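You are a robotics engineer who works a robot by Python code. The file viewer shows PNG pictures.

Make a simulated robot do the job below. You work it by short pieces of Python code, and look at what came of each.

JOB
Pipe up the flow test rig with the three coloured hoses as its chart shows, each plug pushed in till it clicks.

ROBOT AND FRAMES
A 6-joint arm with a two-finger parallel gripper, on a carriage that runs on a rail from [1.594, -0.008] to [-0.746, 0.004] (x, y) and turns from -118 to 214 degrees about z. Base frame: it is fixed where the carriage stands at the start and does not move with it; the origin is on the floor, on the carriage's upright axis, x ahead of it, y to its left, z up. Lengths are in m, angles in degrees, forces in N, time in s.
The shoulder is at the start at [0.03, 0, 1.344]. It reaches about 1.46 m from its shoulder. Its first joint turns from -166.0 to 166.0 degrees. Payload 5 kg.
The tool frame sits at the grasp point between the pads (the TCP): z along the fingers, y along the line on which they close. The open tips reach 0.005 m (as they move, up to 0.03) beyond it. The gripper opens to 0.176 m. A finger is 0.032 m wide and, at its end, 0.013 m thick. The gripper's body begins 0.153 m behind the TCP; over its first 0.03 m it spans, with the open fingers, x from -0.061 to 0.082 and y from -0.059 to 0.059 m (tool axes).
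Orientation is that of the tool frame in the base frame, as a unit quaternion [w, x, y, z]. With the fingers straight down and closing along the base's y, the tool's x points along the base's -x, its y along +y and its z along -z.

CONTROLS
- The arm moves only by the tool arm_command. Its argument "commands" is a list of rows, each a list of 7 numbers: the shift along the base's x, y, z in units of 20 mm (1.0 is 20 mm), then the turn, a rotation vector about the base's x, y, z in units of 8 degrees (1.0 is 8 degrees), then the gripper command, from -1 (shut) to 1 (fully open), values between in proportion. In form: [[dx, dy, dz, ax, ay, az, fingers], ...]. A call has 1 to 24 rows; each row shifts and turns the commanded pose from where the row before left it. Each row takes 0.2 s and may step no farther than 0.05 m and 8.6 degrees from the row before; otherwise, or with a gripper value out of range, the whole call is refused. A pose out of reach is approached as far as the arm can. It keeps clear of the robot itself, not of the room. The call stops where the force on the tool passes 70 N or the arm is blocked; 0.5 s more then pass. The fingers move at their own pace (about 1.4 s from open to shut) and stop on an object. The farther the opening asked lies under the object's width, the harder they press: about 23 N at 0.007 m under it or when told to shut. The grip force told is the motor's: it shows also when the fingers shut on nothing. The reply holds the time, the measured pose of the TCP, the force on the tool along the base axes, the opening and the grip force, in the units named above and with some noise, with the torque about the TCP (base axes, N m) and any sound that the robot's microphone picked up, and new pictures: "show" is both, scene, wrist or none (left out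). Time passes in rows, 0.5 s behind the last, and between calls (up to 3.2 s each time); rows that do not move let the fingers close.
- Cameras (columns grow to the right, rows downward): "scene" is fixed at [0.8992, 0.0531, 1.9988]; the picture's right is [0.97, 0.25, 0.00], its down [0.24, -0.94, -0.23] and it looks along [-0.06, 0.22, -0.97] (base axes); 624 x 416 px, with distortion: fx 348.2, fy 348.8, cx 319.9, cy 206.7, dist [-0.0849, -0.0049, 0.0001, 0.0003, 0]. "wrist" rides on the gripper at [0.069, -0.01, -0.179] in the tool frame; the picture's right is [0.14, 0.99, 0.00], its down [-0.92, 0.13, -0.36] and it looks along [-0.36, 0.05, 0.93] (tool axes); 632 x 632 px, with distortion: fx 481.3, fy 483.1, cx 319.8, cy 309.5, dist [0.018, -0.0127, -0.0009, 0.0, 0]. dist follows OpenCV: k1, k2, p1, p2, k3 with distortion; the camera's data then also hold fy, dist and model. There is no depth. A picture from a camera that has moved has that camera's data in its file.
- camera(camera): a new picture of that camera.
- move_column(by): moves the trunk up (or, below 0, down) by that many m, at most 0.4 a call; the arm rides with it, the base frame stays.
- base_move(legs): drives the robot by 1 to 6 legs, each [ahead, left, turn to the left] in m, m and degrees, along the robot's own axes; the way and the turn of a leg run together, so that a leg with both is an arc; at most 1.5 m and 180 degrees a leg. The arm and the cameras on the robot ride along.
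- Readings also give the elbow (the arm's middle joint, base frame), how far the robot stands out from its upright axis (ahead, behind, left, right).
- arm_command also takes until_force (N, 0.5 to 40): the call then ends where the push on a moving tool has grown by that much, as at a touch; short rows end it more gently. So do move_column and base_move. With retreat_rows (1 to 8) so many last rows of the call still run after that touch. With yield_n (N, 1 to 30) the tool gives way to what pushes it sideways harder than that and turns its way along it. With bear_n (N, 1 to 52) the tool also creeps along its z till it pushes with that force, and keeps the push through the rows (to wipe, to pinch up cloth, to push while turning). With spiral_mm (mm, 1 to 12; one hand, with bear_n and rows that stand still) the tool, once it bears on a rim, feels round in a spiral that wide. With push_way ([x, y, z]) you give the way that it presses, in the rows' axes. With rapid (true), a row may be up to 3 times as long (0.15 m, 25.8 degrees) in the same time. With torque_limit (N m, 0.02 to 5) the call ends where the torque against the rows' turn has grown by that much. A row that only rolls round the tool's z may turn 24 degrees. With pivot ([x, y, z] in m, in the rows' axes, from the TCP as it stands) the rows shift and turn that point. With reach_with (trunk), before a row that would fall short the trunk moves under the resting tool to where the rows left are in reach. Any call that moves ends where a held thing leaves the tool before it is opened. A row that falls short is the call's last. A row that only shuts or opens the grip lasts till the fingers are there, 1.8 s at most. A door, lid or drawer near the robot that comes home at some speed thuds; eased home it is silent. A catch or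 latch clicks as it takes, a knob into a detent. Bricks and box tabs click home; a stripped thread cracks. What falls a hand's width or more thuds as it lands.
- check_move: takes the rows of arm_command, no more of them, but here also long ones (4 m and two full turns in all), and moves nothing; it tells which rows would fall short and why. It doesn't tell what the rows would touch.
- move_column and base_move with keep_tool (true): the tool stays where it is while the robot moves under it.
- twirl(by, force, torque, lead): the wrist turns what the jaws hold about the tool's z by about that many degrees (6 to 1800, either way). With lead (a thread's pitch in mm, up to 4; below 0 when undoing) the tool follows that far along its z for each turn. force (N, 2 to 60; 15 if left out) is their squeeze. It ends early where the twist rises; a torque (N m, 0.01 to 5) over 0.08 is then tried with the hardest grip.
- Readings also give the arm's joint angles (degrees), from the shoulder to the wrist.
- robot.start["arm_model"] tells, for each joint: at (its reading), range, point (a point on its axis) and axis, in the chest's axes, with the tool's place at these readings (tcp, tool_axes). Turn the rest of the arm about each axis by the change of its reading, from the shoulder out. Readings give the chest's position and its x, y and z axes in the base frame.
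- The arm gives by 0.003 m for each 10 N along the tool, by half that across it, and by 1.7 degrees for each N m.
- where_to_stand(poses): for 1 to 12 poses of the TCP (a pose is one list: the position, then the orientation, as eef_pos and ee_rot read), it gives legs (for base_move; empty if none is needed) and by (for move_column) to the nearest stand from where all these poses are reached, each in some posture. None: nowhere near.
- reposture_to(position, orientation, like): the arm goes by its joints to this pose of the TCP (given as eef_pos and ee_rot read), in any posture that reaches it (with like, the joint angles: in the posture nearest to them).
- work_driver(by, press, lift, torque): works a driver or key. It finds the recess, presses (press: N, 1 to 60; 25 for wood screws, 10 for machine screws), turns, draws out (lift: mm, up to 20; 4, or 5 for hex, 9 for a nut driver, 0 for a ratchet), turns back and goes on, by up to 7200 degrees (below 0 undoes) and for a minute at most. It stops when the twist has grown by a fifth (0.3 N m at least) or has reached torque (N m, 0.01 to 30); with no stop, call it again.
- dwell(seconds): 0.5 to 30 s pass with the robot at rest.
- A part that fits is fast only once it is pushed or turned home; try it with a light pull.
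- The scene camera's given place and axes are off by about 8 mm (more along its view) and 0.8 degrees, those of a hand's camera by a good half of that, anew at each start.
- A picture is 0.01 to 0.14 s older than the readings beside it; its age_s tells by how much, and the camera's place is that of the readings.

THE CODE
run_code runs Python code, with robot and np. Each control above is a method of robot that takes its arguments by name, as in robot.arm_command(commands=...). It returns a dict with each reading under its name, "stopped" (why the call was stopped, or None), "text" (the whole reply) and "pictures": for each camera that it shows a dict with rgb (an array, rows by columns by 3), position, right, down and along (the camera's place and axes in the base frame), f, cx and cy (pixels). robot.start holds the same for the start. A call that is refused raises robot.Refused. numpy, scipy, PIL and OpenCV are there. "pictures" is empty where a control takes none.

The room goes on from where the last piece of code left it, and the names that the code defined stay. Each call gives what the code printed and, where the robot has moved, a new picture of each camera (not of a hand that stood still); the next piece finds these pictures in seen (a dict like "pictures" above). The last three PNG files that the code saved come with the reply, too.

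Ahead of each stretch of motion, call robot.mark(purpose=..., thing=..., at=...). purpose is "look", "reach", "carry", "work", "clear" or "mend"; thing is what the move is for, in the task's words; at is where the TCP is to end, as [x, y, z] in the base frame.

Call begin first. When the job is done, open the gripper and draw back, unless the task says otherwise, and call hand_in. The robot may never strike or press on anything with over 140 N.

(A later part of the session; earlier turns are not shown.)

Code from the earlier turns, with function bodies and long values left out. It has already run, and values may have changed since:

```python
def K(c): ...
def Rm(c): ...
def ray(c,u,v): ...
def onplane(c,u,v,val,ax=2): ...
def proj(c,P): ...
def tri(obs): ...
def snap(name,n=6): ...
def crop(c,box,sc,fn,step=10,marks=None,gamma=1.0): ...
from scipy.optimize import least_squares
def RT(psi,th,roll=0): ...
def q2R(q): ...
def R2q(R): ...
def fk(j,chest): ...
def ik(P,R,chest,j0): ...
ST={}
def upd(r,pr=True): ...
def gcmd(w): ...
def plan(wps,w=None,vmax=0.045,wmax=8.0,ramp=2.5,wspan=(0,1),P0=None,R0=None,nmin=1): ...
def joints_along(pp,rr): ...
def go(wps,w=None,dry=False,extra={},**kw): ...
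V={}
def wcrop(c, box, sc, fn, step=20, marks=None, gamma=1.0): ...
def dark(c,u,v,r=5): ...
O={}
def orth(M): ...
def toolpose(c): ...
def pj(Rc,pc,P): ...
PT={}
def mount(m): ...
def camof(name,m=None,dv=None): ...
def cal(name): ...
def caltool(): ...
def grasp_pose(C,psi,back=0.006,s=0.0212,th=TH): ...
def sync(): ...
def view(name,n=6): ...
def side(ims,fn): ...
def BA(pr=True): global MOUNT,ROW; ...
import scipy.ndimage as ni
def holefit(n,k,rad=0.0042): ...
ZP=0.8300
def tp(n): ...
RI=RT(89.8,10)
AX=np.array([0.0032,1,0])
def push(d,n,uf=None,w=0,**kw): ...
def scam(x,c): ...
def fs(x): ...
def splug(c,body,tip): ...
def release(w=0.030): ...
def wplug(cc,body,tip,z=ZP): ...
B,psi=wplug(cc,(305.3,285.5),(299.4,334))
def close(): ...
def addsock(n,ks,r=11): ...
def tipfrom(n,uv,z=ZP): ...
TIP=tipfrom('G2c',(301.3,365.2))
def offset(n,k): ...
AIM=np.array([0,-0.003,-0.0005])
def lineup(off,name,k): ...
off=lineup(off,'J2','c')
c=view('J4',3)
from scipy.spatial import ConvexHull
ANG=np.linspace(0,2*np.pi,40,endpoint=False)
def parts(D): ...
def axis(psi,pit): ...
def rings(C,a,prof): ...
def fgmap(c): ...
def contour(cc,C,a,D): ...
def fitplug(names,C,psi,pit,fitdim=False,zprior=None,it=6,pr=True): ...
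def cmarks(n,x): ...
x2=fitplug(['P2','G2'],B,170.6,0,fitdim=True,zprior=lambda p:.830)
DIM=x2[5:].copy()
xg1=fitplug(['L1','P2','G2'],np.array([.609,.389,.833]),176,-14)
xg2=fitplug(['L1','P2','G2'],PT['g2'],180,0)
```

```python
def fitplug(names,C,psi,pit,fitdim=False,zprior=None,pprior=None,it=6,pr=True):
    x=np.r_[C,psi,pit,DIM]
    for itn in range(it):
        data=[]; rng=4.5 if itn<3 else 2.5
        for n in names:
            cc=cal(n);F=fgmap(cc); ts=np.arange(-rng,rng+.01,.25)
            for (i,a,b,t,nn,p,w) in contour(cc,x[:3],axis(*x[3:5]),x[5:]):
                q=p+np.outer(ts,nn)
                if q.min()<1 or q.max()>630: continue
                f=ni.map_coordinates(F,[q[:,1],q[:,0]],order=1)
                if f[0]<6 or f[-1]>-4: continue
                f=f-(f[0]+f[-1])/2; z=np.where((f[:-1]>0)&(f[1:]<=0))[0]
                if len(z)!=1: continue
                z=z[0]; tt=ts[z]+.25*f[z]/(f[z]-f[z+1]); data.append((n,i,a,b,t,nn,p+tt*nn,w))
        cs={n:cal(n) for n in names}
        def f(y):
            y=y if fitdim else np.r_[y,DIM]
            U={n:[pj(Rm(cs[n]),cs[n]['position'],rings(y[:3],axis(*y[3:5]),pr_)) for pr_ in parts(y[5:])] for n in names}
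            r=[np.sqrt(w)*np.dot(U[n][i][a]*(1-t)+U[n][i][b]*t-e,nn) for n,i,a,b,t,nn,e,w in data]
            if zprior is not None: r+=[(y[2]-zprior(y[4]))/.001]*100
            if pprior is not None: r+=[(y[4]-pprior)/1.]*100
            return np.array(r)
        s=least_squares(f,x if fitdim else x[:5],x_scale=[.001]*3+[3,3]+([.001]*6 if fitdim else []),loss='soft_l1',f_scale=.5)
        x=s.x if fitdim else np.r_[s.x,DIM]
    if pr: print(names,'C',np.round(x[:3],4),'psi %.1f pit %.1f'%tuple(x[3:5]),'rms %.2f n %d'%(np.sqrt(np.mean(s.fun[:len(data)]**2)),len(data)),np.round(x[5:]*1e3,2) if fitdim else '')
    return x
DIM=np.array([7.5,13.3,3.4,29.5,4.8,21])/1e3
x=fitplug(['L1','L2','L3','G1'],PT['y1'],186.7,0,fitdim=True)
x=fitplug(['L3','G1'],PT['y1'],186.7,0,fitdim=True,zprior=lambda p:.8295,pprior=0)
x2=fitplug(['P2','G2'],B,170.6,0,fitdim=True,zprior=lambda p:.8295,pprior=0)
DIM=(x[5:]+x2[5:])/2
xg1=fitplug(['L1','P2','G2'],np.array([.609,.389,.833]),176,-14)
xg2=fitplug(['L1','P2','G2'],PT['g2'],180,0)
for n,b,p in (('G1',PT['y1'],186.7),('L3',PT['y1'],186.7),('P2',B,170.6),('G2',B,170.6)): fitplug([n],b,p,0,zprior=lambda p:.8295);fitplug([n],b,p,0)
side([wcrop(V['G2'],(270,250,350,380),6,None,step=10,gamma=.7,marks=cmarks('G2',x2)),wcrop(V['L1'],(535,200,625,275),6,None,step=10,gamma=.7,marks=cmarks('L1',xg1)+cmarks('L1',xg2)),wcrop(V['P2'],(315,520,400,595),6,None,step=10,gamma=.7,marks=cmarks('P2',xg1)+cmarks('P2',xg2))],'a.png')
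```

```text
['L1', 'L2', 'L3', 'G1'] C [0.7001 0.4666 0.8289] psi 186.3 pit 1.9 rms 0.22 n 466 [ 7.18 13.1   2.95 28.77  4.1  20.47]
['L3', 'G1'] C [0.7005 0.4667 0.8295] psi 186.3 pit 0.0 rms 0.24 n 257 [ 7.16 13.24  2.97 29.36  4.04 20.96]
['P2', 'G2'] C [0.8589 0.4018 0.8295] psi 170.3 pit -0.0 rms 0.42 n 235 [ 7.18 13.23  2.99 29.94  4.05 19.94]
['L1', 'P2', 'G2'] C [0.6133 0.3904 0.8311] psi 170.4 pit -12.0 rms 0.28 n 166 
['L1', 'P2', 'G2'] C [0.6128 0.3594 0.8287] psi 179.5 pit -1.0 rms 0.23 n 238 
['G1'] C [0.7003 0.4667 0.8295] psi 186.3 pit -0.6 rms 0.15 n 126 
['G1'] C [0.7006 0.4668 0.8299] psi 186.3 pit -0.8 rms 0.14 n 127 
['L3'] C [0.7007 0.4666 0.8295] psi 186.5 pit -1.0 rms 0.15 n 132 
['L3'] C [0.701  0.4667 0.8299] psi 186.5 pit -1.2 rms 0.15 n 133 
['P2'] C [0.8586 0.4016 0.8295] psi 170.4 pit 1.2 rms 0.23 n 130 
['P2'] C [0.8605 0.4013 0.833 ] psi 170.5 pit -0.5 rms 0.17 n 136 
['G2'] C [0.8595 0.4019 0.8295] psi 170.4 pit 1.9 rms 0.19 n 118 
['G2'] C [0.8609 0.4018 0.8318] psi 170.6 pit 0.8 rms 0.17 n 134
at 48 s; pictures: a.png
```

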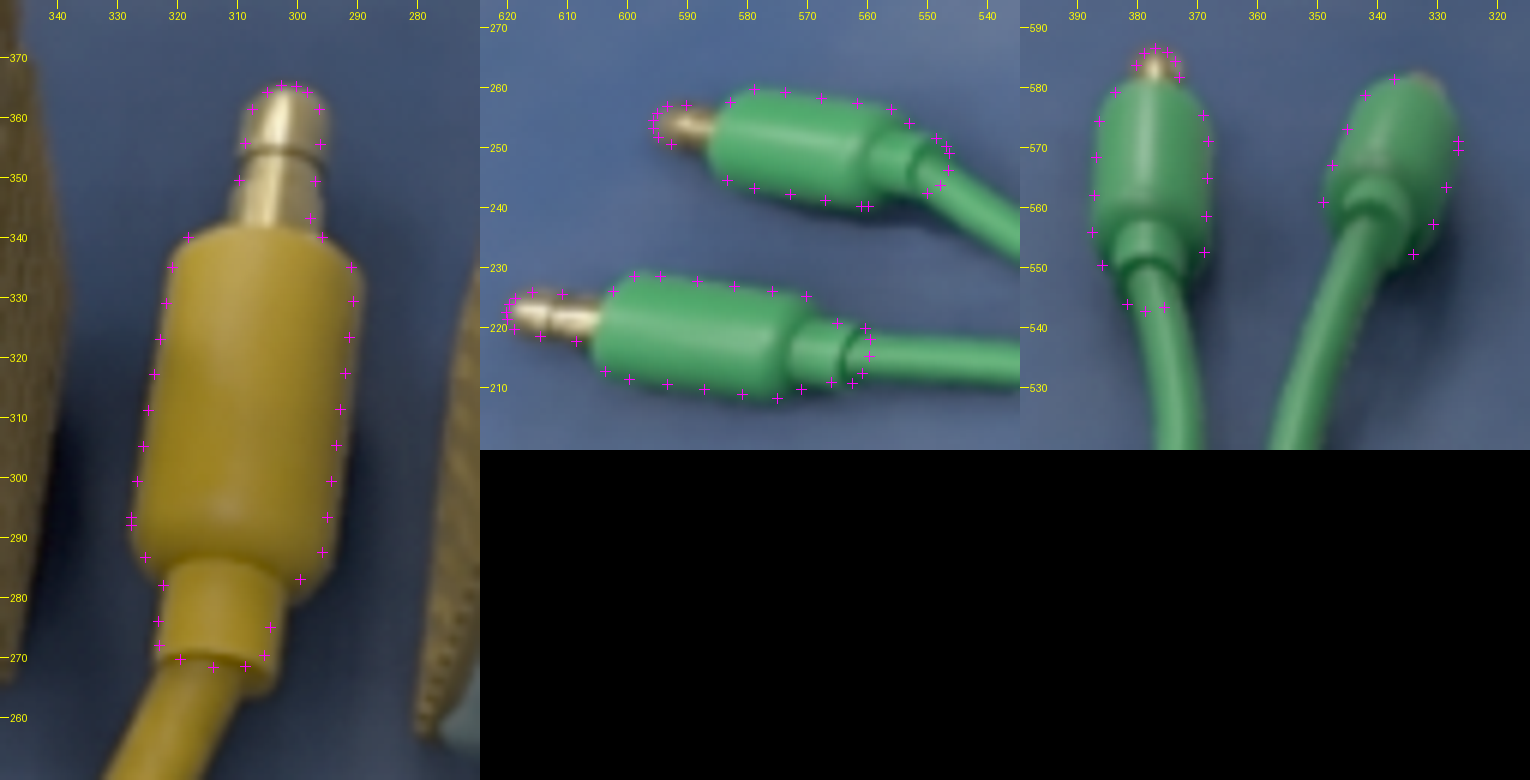

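```python
def grasp2(x,th,back=0.008,lat=0.0,clear=0.0005):
    a=axis(x[3],x[4]); R=RT(x[3],th); zt=R.apply([0,0,1]); Q=x[:3]-back*a+lat*R.apply([0,1,0])
    ztcp=0.8239+clear+0.025*np.cos(np.radians(th))+0.016*abs(np.sin(np.radians(th)))
    ztcp=max(ztcp,Q[2]-0.019*zt[2])
    return Q+zt*(ztcp-Q[2])/zt[2],R
robot.mark(purpose='clear',thing='yellow plug in FLOW METER IN',at=(ST['P']+[0,-.012,.04]).tolist())
release(0.026)
G,RG=grasp2(xg1,0,lat=-0.0045); print(G,RG.apply([0,1,0]))
P0=ST['P'].copy()
wp=[(P0+[0,-.010,.035],RI),(np.array([0.73,0.46,0.94]),RT(125,7)),(G+[0,0,0.030],RG)]
robot.mark(purpose='reach',thing='green hose, first plug',at=G.tolist())
go(wp,dry=True,vmax=.035)
go(wp,vmax=.035)
c=view('P3'); cc=cal('P3')
x=fitplug(['P3'],xg1[:3],*xg1[3:5]); x=fitplug(['L1','P3'],xg1[:3],*xg1[3:5])
wcrop(c,(230,200,420,380),6,'a.png',step=10,gamma=.7,marks=cmarks('P3',x)+cmarks('P3',xg2))
```

```text
{'stopped': None, 'time': 49.9, 'eef_pos': [0.8261, 0.5424, 0.892], 'ee_rot': [0.062, -0.704, 0.705, 0.065], 'force': [0.4, 0.1, -0.5], 'ft_torque': [0.02, -0.01, 0.0], 'width': 0.0263, 'grasp_force': 0.2, 'joint angles': [-43.4, 34.1, 0.0, 110.8, 15.9, 29.1, -60.3]}
['mean force: [0.08, 0.31, 0.17]', "joints allow a turn about the tool's z of: [230.0, -110.0]"]
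[0.62173085 0.39353644 0.85172562] [-0.16609797 -0.98610926  0.        ]
14 rows; jmin [ -52.   23.    0.  111.    0.   20. -119.] jmax [-42.  34.   0. 137.  16.  34. -59.] step [2. 2. 0. 3. 2. 4. 7.]
would fall short: row 8, 9, 10, 11, 12, 13, 14 (row 8: the arm would meet the robot's body; short by 0.011 m and 3.0 degrees; the last pose is in reach with the trunk moved by 0.05 m; with reach_with the robot looks for a place from which the rows are in reach)
{'stopped': None, 'time': 52.1, 'eef_pos': [0.7179, 0.4492, 0.9379], 'ee_rot': [-0.026, 0.906, -0.42, -0.047], 'force': [0.9, 0.4, 0.3], 'ft_torque': [0.06, -0.03, -0.03], 'width': 0.0263, 'grasp_force': 0.1, 'joint angles': [-44.9, 24.3, 0.0, 122.7, 11.3, 32.7, -95.3]}
["out of reach, approached as far as the arm can: row 8 (row 8: the arm would meet the robot's body; short by 0.01 m and 3.0 degrees)", "joints allow a turn about the tool's z of: [260.0, -70.0]"]
err mm [96.2 55.7 56.2] deg [  3.49   5.23 -40.14]
['P3'] C [0.6181 0.391  0.8391] psi 170.7 pit -14.6 rms 0.22 n 104 
['L1', 'P3'] C [0.6124 0.3913 0.8296] psi 170.4 pit -12.3 rms 0.31 n 192
at 52 s; pictures: scene, wrist, a.png
```

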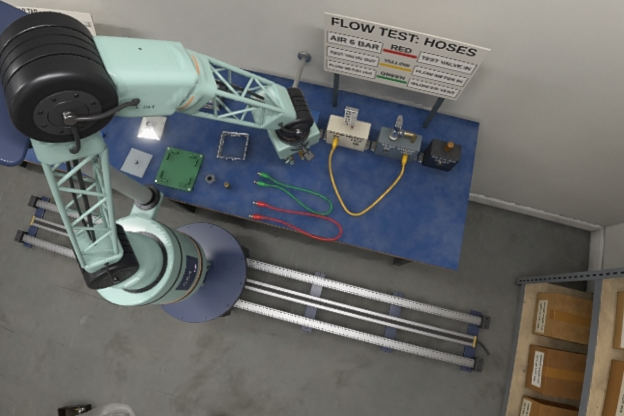

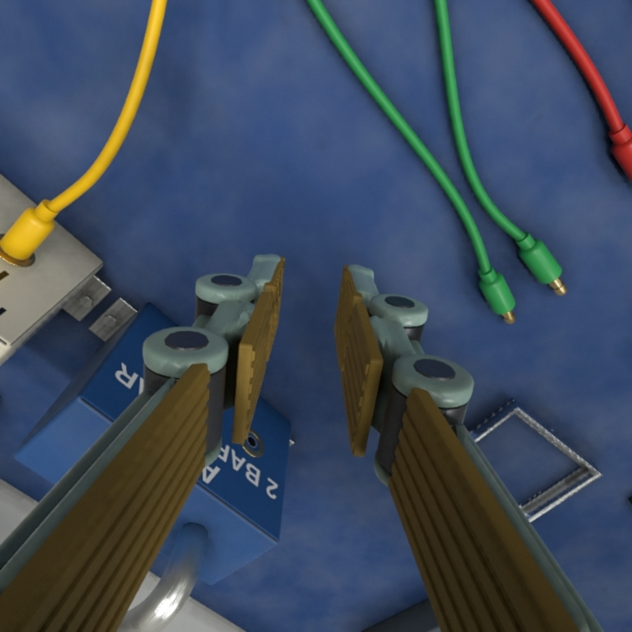

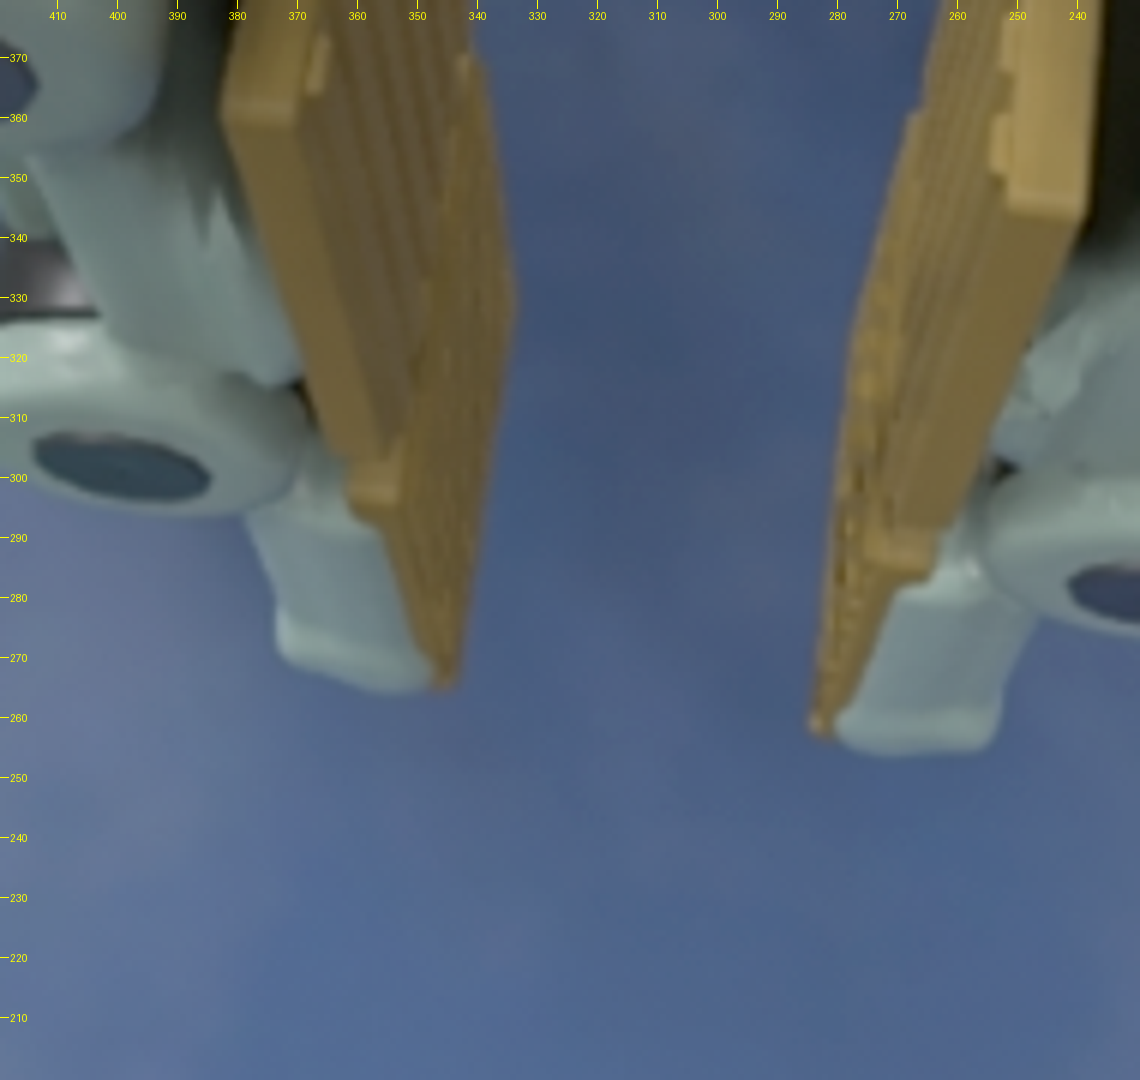

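```python
def pose(P,R): return [float(v) for v in list(P)+R2q(R)]
need=dict(g1=(G,RG),g1up=(G+[0.03,.02,.15],RT(172,-10)),r1=((.641,.288,.852),RT(186,10)),r1up=((.66,.32,.98),RT(186,0)),r2=((.644,.24,.852),RT(190,10)),b=((.722,.543,.893),RT(90,10)),bpre=((.71,.48,.93),RT(100,10)),g=((1.191,.543,.893),RT(90,13)))
for k,(P,R) in need.items():
    rows=[[*((np.array(P)-ST['P'])/.02),*(np.degrees((R*ST['R'].inv()).as_rotvec())/8),gcmd(.026)]]
    print(k,robot.check_move(commands=[[float(v) for v in rows[0]]])['text'],'|',robot.where_to_stand(poses=[pose(P,R)])['text'].replace('\n',' '))
print(robot.where_to_stand(poses=[pose(*v) for v in need.values()])['text'])
for cx,cz in ((.28,1.065),(.28,1.15),(.2,1.065),(.2,1.12)):
    print(cx,cz)
    for k,(P,R) in need.items(): print('  ',k,*ik(np.array(P),R,np.array([cx,0,cz]),np.array([-40,30,0,118,0,31,-100.])))
```

```text
g1 would fall short: row 1 (row 1: the arm would meet the robot's body; short by 0.139 m and 39.0 degrees; the last pose is in reach with the trunk moved by 0.05 m; with reach_with the robot looks for a place from which the rows are in reach) | legs: [] by: 0.1
g1up would fall short: row 1 (row 1: the arm would meet the robot's body; short by 0.099 m and 44.0 degrees; the last pose is in reach with the trunk moved by 0.2 m; with reach_with the robot looks for a place from which the rows are in reach) | legs: [] by: 0.2
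r1 every row is in reach | legs: [] by: 0.0
r1up would fall short: row 1 (row 1: the arm would meet the robot's body; short by 0.149 m and 56.0 degrees; the last pose is in reach with the trunk moved by 0.15 m; with reach_with the robot looks for a place from which the rows are in reach) | legs: [] by: 0.2
r2 every row is in reach | legs: [] by: 0.0
b every row is in reach | legs: [] by: 0.0
bpre would fall short: row 1 (row 1: the arm would meet the robot's body; short by 0.027 m and 25.0 degrees; the last pose is in reach with the trunk moved by 0.05 m; with reach_with the robot looks for a place from which the rows are in reach) | legs: [] by: 0.1
g every row is in reach | legs: [[0.1487, 0.0003, 0.0]] by: 0.0
legs: []
by: 0.2
0.28 1.065
   g1 [ -52.   27.    0.  138.    0.   16. -119.] 0.0 [0.52 0.26 1.63]
   g1up [ -56.   14.    0.  131.  -17.   32. -102.] 0.0 [0.42 0.16 1.69]
   r1 [ -37.   27.    0.  140.   13.   23. -162.] 0.0 [0.57 0.2  1.63]
   r1up [ -42.   13.    0.  135.    0.   32. -144.] 0.0 [0.45 0.13 1.69]
   r2 [ -33.   26.    0.  142.   10.   22. -167.] 0.0 [0.58 0.17 1.63]
   b [-50.  30.   0. 120.  17.  23. -55.] 0.0 [0.54 0.28 1.61]
   bpre [-46.  24.   0. 125.  19.  26. -70.] 0.0 [0.52 0.22 1.64]
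   g [-28.  55.   0.  62.  14.  57. -69.] 0.0 [0.8  0.26 1.4 ]
0.28 1.15
   g1 [ -52.   36.    0.  139.    0.    5. -119.] 0.0 [0.57 0.33 1.65]
   g1up [-56.  21.   0. 135. -25.  22. -93.] 0.0 [0.46 0.23 1.74]
   r1 [ -37.   36.    0.  141.   25.   12. -173.] 0.0 [0.64 0.25 1.65]
   r1up [ -42.   21.    0.  139.    0.   20. -144.] 0.0 [0.51 0.18 1.74]
   r2 [ -33.   36.    0.  144.   22.   10. -179.] 0.0 [0.66 0.22 1.65]
   b [-50.  37.   0. 122.  26.  15. -65.] 0.0 [0.59 0.32 1.64]
   bpre [-46.  31.   0. 127.  28.  17. -81.] 0.0 [0.57 0.27 1.68]
   g [-28.  59.   0.  65.  15.  51. -71.] 0.0 [0.82 0.27 1.44]
0.2 1.065
   g1 [ -45.   29.    0.  131.    0.   20. -125.] 0.0 [0.48 0.25 1.61]
   g1up [ -49.   17.    0.  125.  -15.   33. -110.] 0.0 [0.38 0.18 1.67]
   r1 [ -32.   29.    0.  132.    9.   28. -162.] 0.0 [0.53 0.19 1.61]
   r1up [ -37.   17.    0.  128.    0.   35. -149.] 0.0 [0.42 0.14 1.67]
   r2 [ -28.   28.    0.  134.    7.   27. -168.] 0.0 [0.54 0.16 1.62]
   b [-45.  33.   0. 113.  15.  28. -59.] 0.0 [0.51 0.27 1.59]
   bpre [-41.  28.   0. 118.  17.  31. -74.] 0.0 [0.49 0.22 1.62]
   g [-26.  64.   0.  42.  13.  68. -68.] 0.0 [0.77 0.26 1.31]
0.2 1.12
   g1 [ -45.   34.    0.  132.    0.   13. -125.] 0.0 [0.51 0.29 1.63]
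   g1up [ -49.   21.    0.  128.  -19.   27. -106.] 0.0 [0.41 0.21 1.71]
   r1 [ -32.   35.    0.  133.   12.   22. -165.] 0.0 [0.57 0.22 1.63]
   r1up [ -37.   21.    0.  131.    0.   28. -149.] 0.0 [0.45 0.17 1.71]
   r2 [ -28.   34.    0.  135.    9.   21. -170.] 0.0 [0.58 0.19 1.63]
   b [-45.  37.   0. 114.  19.  23. -62.] 0.0 [0.53 0.3  1.61]
   bpre [-41.  32.   0. 119.  21.  25. -78.] 0.0 [0.52 0.25 1.65]
   g [-26.  66.   0.  44.  13.  64. -69.] 0.0 [0.78 0.27 1.34]
at 52 s; pictures: scene, wrist
```

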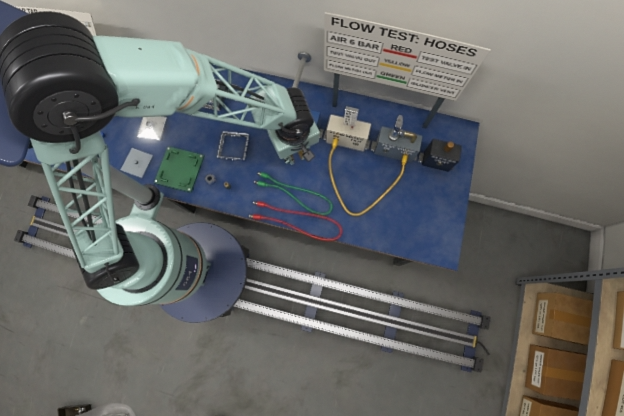

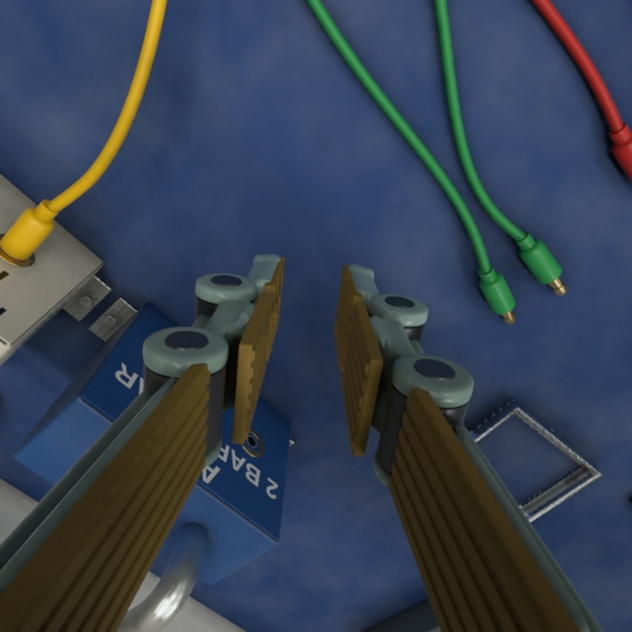

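```python
robot.mark(purpose='reach',thing='green hose, first plug',at=G.tolist())
r=upd(robot.base_move(legs=[[0,0,35]],keep_tool=True)); print(r['robot x, y, heading'],r['chest position'],r['chest axes'],r['stands out'])
c=view('P3b')
for k,(P,R) in need.items():
    rows=[[*((np.array(P)-ST['P'])/.02),*(np.degrees((R*ST['R'].inv()).as_rotvec())/8),gcmd(.026)]]
    print(k,robot.check_move(commands=[[float(v) for v in rows[0]]])['text'])
print(ST['P'],toolpose(V['P3'])[0])
x=fitplug(['P3b'],xg1[:3],*xg1[3:5],zprior=lambda p:.8311);x=fitplug(['P3'],xg1[:3],*xg1[3:5],zprior=lambda p:.8311)
```

```text
{'stopped': None, 'time': 57.4, 'eef_pos': [0.7239, 0.4435, 0.9387], 'ee_rot': [-0.024, 0.904, -0.425, -0.047], 'force': [1.1, 0.1, 0.4], 'ft_torque': [-0.01, 0.06, 0.01], 'width': 0.0263, 'grasp_force': 0.1, 'joint angles': [-8.4, 23.9, 0.0, 123.5, 11.3, 32.6, -96.8]}
[0.2801, -0.0024, 33.9] [0.28, -0.0001, 1.0658] [[0.8308, 0.5565, -0.0002], [-0.5565, 0.8308, 0.0001], [0.0002, 0.0, 1.0]] [1.353, 1.116, 0.816, 0.977]
g1 every row is in reach
g1up every row is in reach
r1 every row is in reach
r1up every row is in reach
r2 every row is in reach
b every row is in reach
bpre every row is in reach
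g every row is in reach
[0.72580082 0.44319642 0.93719855] [0.71901123 0.44927851 0.9388643 ]
['P3b'] C [0.6146 0.3909 0.8311] psi 170.7 pit -12.8 rms 0.28 n 103 
['P3'] C [0.6134 0.3913 0.8311] psi 170.5 pit -12.4 rms 0.33 n 104
at 57 s; pictures: scene, wrist
```

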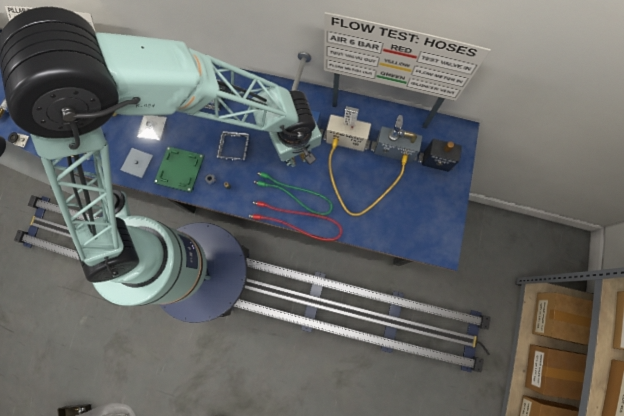

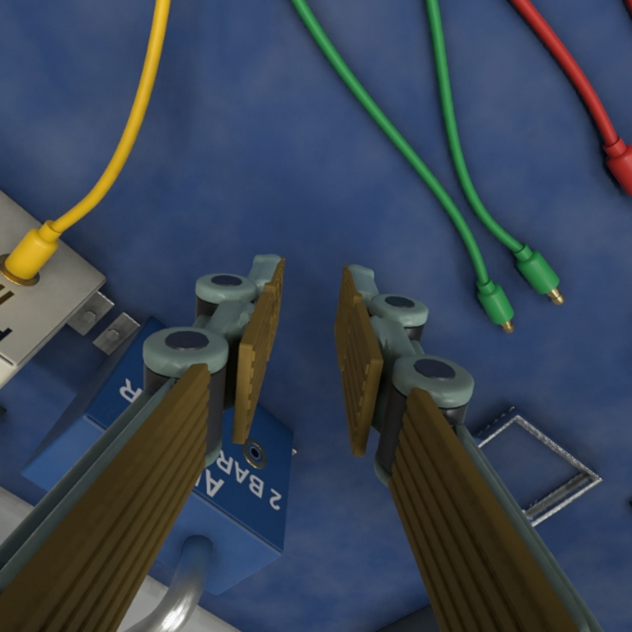

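```python
def go(wps,w=None,dry=False,extra={},**kw):
    rows,pp,rr=plan(wps,w,**kw)
    t=robot.check_move(commands=rows[:24])['text']
    if dry or 'every row is in reach' not in t:
        J=joints_along(pp,rr);print(len(rows),'rows; jmin',J.min(0),'jmax',J.max(0),'step',np.abs(np.diff(J,axis=0)).max(0),t)
        if dry: return
        raise RuntimeError('not moved')
    for i in range(0,len(rows),24):
        r=robot.arm_command(commands=rows[i:i+24],**extra)
        if r['stopped']: break
    if w is not None: ST['w']=w
    upd(r); print('err mm',np.round((ST['P']-np.array(wps[-1][0]))*1000,1),'deg',np.round(np.degrees((ST['R']*wps[-1][1].inv()).as_rotvec()),2))
    return r
go([(G+[0,0,0.026],RG)],vmax=.03)
c=view('P4'); cc=cal('P4')
x=fitplug(['P4'],xg1[:3],*xg1[3:5]); x=fitplug(['P4'],xg1[:3],*xg1[3:5],zprior=lambda p:.8315); xx=fitplug(['L1','P3','P3b','P4'],xg1[:3],*xg1[3:5])
wcrop(c,(230,200,420,380),6,'a.png',step=10,gamma=.7,marks=cmarks('P4',x)+cmarks('P4',xg2))
```

```text
{'stopped': None, 'time': 59.4, 'eef_pos': [0.621, 0.3939, 0.8796], 'ee_rot': [-0.002, 0.996, -0.084, 0.002], 'force': [0.7, 0.9, 0.0], 'ft_torque': [-0.07, 0.03, 0.01], 'width': 0.0263, 'grasp_force': 0.1, 'joint angles': [-16.4, 23.3, 0.0, 138.1, -0.4, 18.1, -119.7]}
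["joints allow a turn about the tool's z of: [290.0, -50.0]"]
err mm [-0.7  0.4  1.9] deg [ 0.21 -0.25 -0.08]
['P4'] C [0.6141 0.3905 0.8374] psi 170.7 pit -15.4 rms 0.22 n 137 
['P4'] C [0.6121 0.3906 0.8315] psi 170.5 pit -12.8 rms 0.34 n 136 
['L1', 'P3', 'P3b', 'P4'] C [0.6123 0.3909 0.8299] psi 170.0 pit -13.7 rms 0.51 n 377
at 59 s; pictures: scene, wrist, a.png
```

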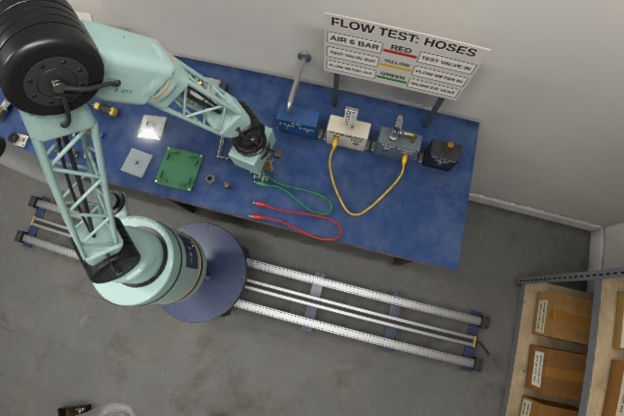

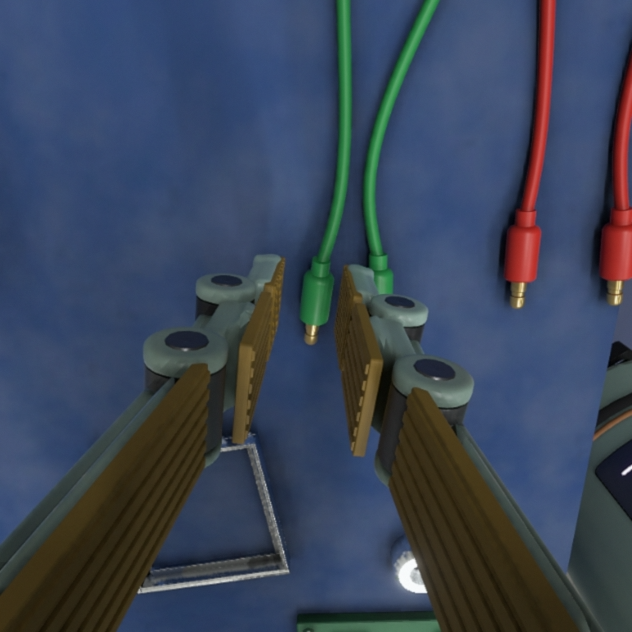

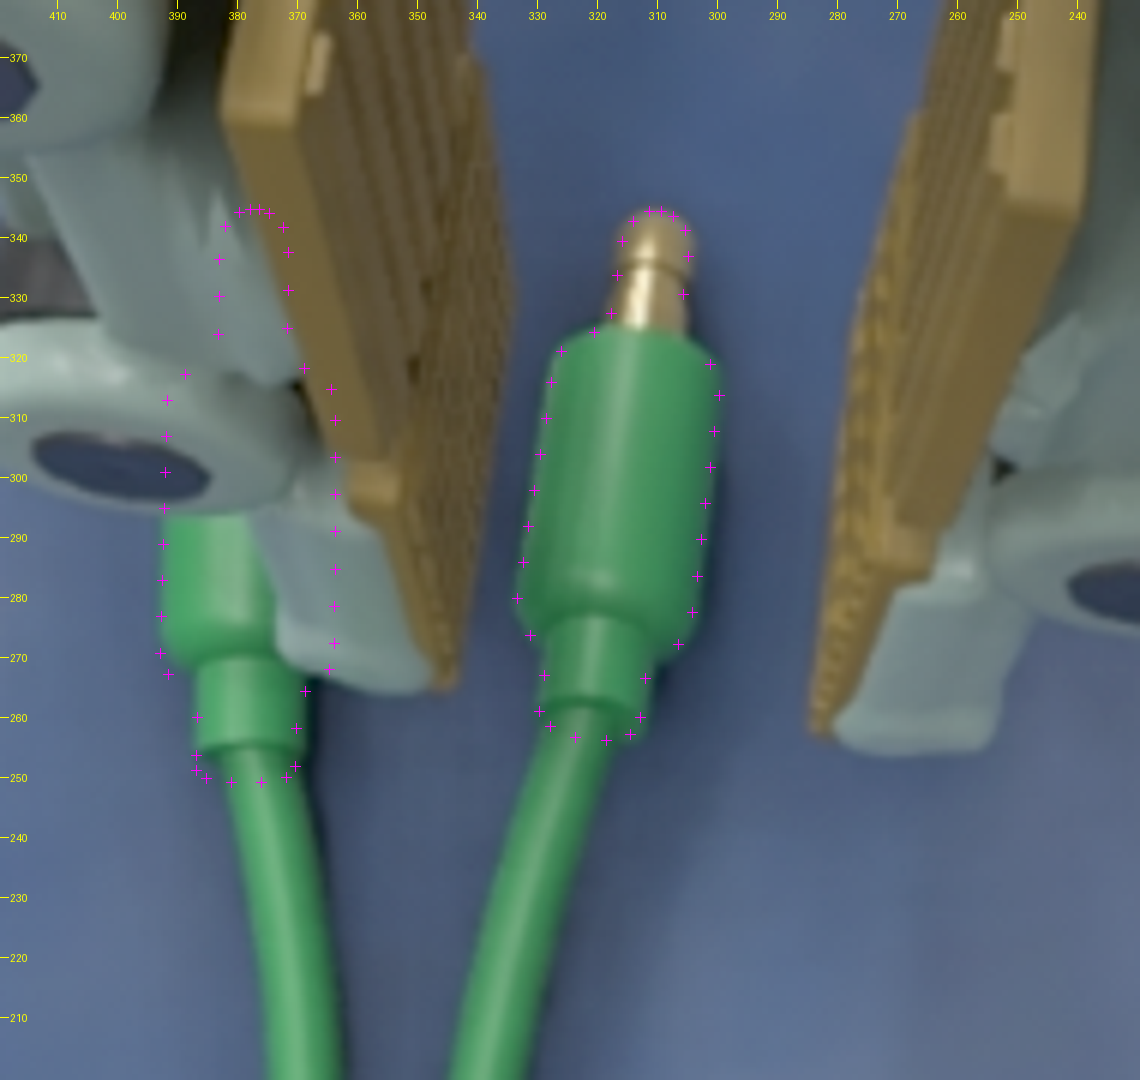

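```python
x=fitplug(['P4'],xg1[:3],*xg1[3:5],zprior=lambda p:.8326)
G,RG=grasp2(x,0,lat=-0.0045); G[2]=0.8508; print(G,ST['P'])
r=go([(G,RG)],vmax=.01,ramp=1,extra=dict(until_force=4))
c=view('G3',4); print((ST['P']-G)*1e3)
wcrop(c,(240,230,400,400),5,'a.png',step=10,gamma=.7)
if ST['P'][2]<0.8525:
    d=RG.apply([0,.003,0])/.02
    r=upd(robot.arm_command(commands=[[d[0]/2,d[1]/2,0,0,0,0,-1],[d[0]/2,d[1]/2,0,0,0,0,-1],[0,0,0,0,0,0,-1]])); ST['w']=0
    c=view('G3c',6); wcrop(c,(240,230,400,400),5,'b.png',step=10,gamma=.7)
```

```text
['P4'] C [0.6124 0.3906 0.8326] psi 170.6 pit -13.4 rms 0.31 n 136 
[0.6208412  0.39372154 0.8508    ] [0.62044749 0.39278613 0.87959853]
{'stopped': None, 'time': 61.0, 'eef_pos': [0.6225, 0.3956, 0.8498], 'ee_rot': [0.001, 0.997, -0.082, -0.004], 'force': [1.1, -0.1, 1.1], 'ft_torque': [-0.01, -0.02, -0.01], 'width': 0.0263, 'grasp_force': 0.2, 'joint angles': [-16.2, 26.6, 0.0, 138.4, 1.1, 15.2, -121.7]}
["joints allow a turn about the tool's z of: [290.0, -50.0]"]
err mm [ 1.7  1.9 -1. ] deg [-0.08  0.47  0.02]
[ 0.90665103 -0.55753067 -1.2896772 ]
{'stopped': None, 'time': 61.9, 'eef_pos': [0.6206, 0.3913, 0.8504], 'ee_rot': [0.0, 0.997, -0.082, -0.002], 'force': [0.0, 0.2, 0.1], 'ft_torque': [-0.02, -0.03, 0.04], 'width': 0.0147, 'grasp_force': 22.8, 'joint angles': [-16.1, 26.6, 0.0, 138.9, 1.1, 14.7, -121.7]}
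["joints allow a turn about the tool's z of: [290.0, -50.0]"]
at 62 s; pictures: scene, wrist, a.png, b.png
```

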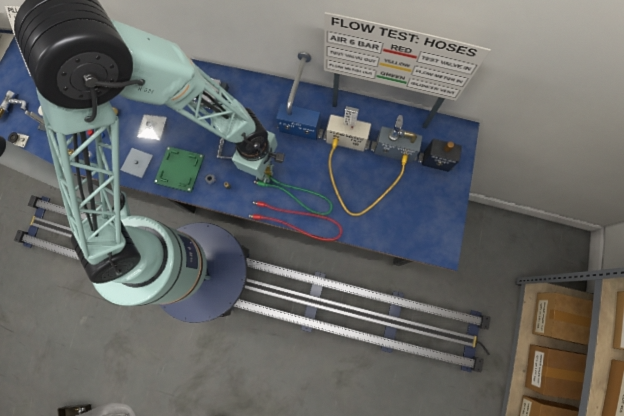

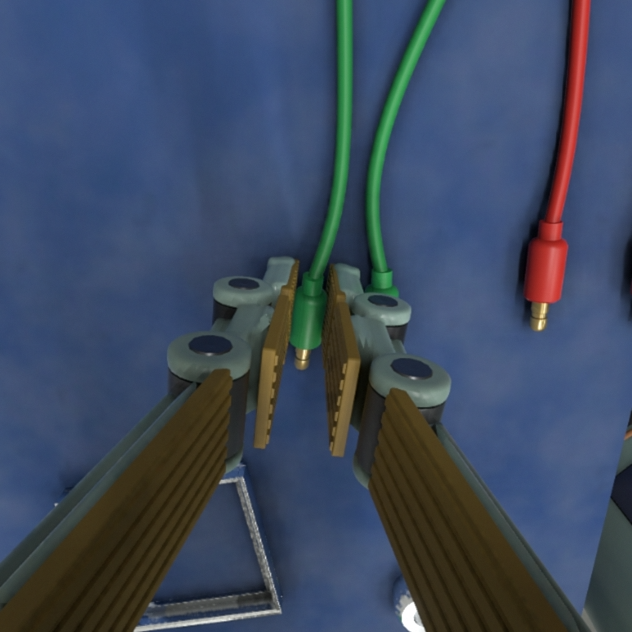

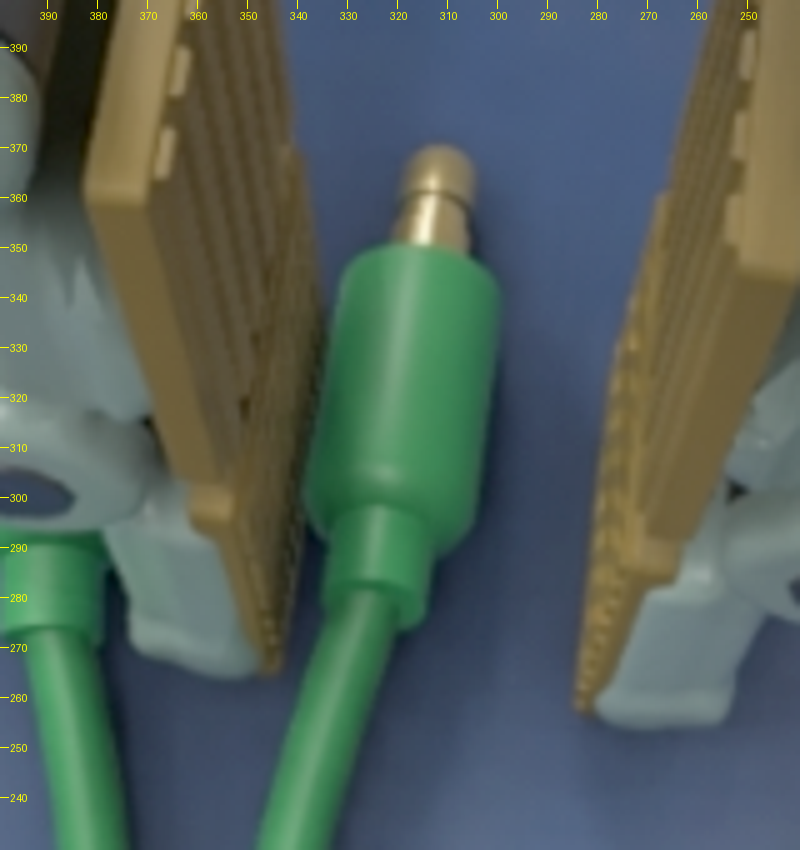

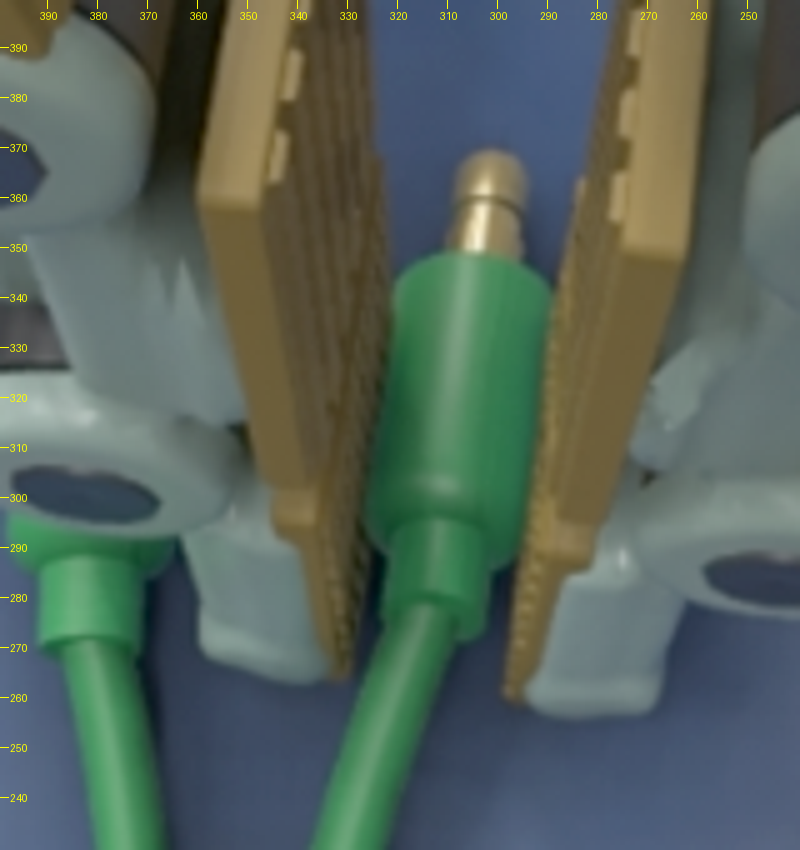

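```python
ZT=0.8227
def keyv(cc,C,a,S):
    up=np.array([0,0,1.])-a[2]*a; up/=np.linalg.norm(up)
    tipv=pj(Rm(cc),cc['position'],rings(C,a,parts(DIM+[0,0,.0003,0,0,0])[1]))[:,1].max()
    P=[C+S[0]*a+.003*up,C+S[1]*a+.0067*up,C+S[2]*a+.0044*up,C+S[3]*a+.0044*up]
    return np.r_[tipv,pj(Rm(cc),cc['position'],np.array(P))[:,1]]
cc=cal('G2c'); vy2=np.array([365.2,354.5,342,286.3,270.5]); a=axis(170.5,0)
C0=onplane(cc,307.5,311.5,ZP)
s=least_squares(lambda y:keyv(cc,C0+y[0]*a,a,y[1:])-vy2,[0,.023,.013,-.013,-.021]); KS=s.x[1:]; print(s.x)
def low(C,a):
    return min(rings(C,a,p)[:,2].min() for p in parts(DIM+[.00012,0,.0003,0,0,0])[:2])
def keyfit(n,vs,u_tip,psi,ontable=True,zc=None,pit0=0):
    cc=cal(n); C0=onplane(cc,u_tip+6,(vs[2]+vs[3])/2,ZP)
    def f(y):
        a=axis(psi,y[3]); C=y[:3]
        r=list(keyv(cc,C,a,KS)-vs)+[pj(Rm(cc),cc['position'],C+.028*a)[0,0]-u_tip]
        r.append((low(C,a)-ZT)/.0003 if ontable else (C[2]-zc)/.0003)
        return r
    s=least_squares(f,np.r_[C0,pit0-.5],x_scale=[.001]*3+[1]); C=s.x[:3]; a=axis(psi,s.x[3]); P,R=tp(n)
    tip=R.inv().apply(C+.0302*a-P); at=R.inv().apply(a)
    print(n,'C',np.round(C,4),'pit %.1f'%s.x[3],np.round(s.fun,1),'tip',np.round(tip*1e3,1),'rel pitch %.1f'%np.degrees(np.arctan2(at[2],-at[0])))
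    return tip,np.degrees(np.arctan2(at[2],-at[0]))
keyfit('G2c',vy2,301.6,170.5)
keyfit('G1c',np.array([356.5,346.5,334.5,279.5,264]),302.3,186.5)
keyfit('G3',np.array([370.7,361.2,351,298.5,282.7]),311.8,170.5,pit0=-13)
TIP,REL=keyfit('G3c',np.array([369.5,359.5,349,295.5,279]),301.3,170.5,pit0=-13)
```

```text
[-6.84847258e-05  2.21358058e-02  1.22803534e-02 -1.53940375e-02
 -2.29878713e-02]
G2c C [0.8592 0.4019 0.83  ] pit 0.0 [-0.  0. -0.  0. -0. -0. -0.] tip [-36.8   0.1  28.8] rel pitch 9.9
G1c C [0.7006 0.4649 0.8306] pit -3.0 [ 0.1 -0.2  0.1  0.1 -0.1 -0.  -0. ] tip [-32.6  -0.1  29.7] rel pitch 13.2
G3 C [0.6132 0.3893 0.8332] pit -15.9 [-0.   0.   0.  -0.4  0.3  0.   0. ] tip [-36.7   5.1  24.8] rel pitch 16.3
G3c C [0.6131 0.3919 0.8328] pit -14.4 [ 0.   0.2 -0.2 -0.6  0.6 -0.   0. ] tip [-37.1   0.1  25.2] rel pitch 14.6
at 62 s; pictures: none, as the robot has not moved
```

```python
RI=RT(89.8,REL)
Pp=PT['g']-0.008*AX+[0,0,-.0005]-RI.apply(TIP)
robot.mark(purpose='carry',thing='green hose plug to SILENCER VENT',at=Pp.tolist())
P0=ST['P'].copy()
wp=[(P0+[0,.008,.05],RT(171,-3)),(np.array([0.68,0.43,0.99]),RT(172,-8)),(np.array([0.82,0.45,1.02]),RT(165,-8))]
go(wp,vmax=.03)
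c=view('K1',3); S2=snap('scene',6); crop(S2,(230,130,480,280),5,'a.png',gamma=.8)
```

```text
{'stopped': None, 'time': 65.0, 'eef_pos': [0.8192, 0.4513, 1.0201], 'ee_rot': [0.011, 0.989, -0.13, 0.069], 'force': [-0.3, -0.4, -0.3], 'ft_torque': [-0.02, -0.02, 0.02], 'width': 0.0147, 'grasp_force': 22.5, 'joint angles': [-9.9, 22.1, 0.0, 112.9, -10.5, 41.5, -113.6]}
["joints allow a turn about the tool's z of: [280.0, -60.0]"]
err mm [-0.8  1.3  0.1] deg [-0.21  0.05  0.01]
at 65 s; pictures: scene, wrist, a.png
```

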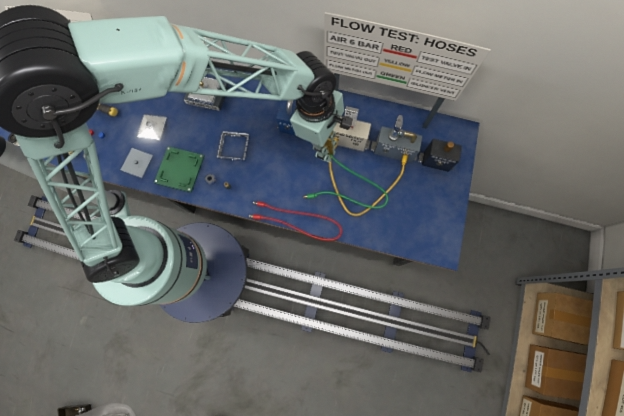

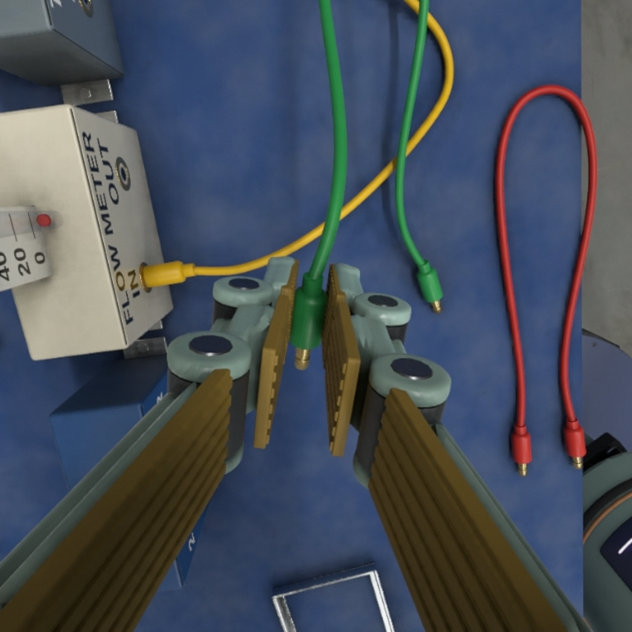

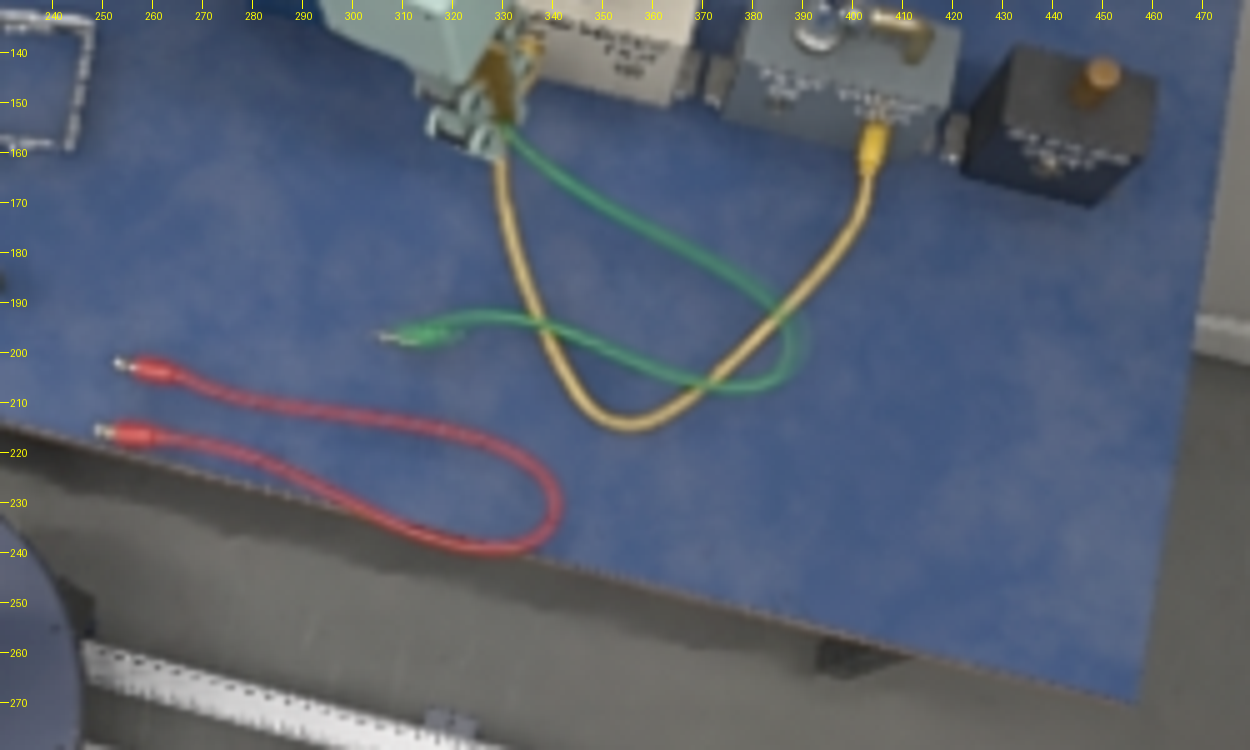

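```python
c=view('K1',4); S2=snap('scene',6)
side([crop(S2,(290,140,410,230),7,None,gamma=.8),wcrop(c,(280,220,470,380),4,None,step=10,gamma=.7)],'a.png')
```

```text
at 66 s; pictures: a.png
```

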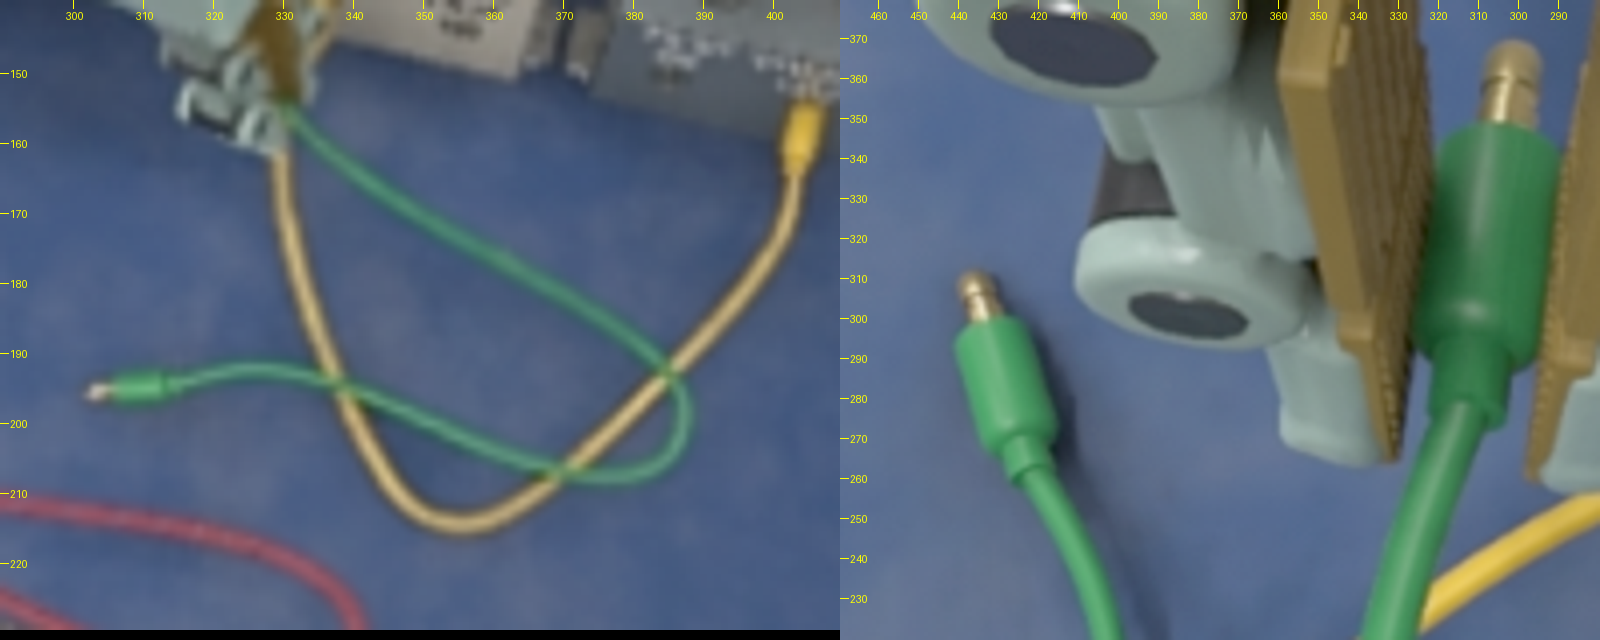

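```python
wp=[(np.array([0.95,0.455,1.01]),RT(150,-4)),(np.array([1.10,0.465,0.96]),RT(112,7))]
go(wp,vmax=.03)
c=view('K2',2); S2=snap('scene',1); crop(S2,(230,130,480,280),5,'a.png',gamma=.8)
```

```text
{'stopped': None, 'time': 68.8, 'eef_pos': [1.0985, 0.4665, 0.9599], 'ee_rot': [-0.037, 0.826, -0.561, -0.053], 'force': [0.1, 0.3, -0.2], 'ft_torque': [0.08, 0.08, 0.04], 'width': 0.0147, 'grasp_force': 22.4, 'joint angles': [6.9, 44.1, 0.0, 77.9, 8.8, 57.5, -89.6]}
["joints allow a turn about the tool's z of: [260.0, -80.0]"]
err mm [-1.5  1.5 -0.1] deg [ 0.41  0.06 -0.37]
at 69 s; pictures: scene, wrist, a.png
```

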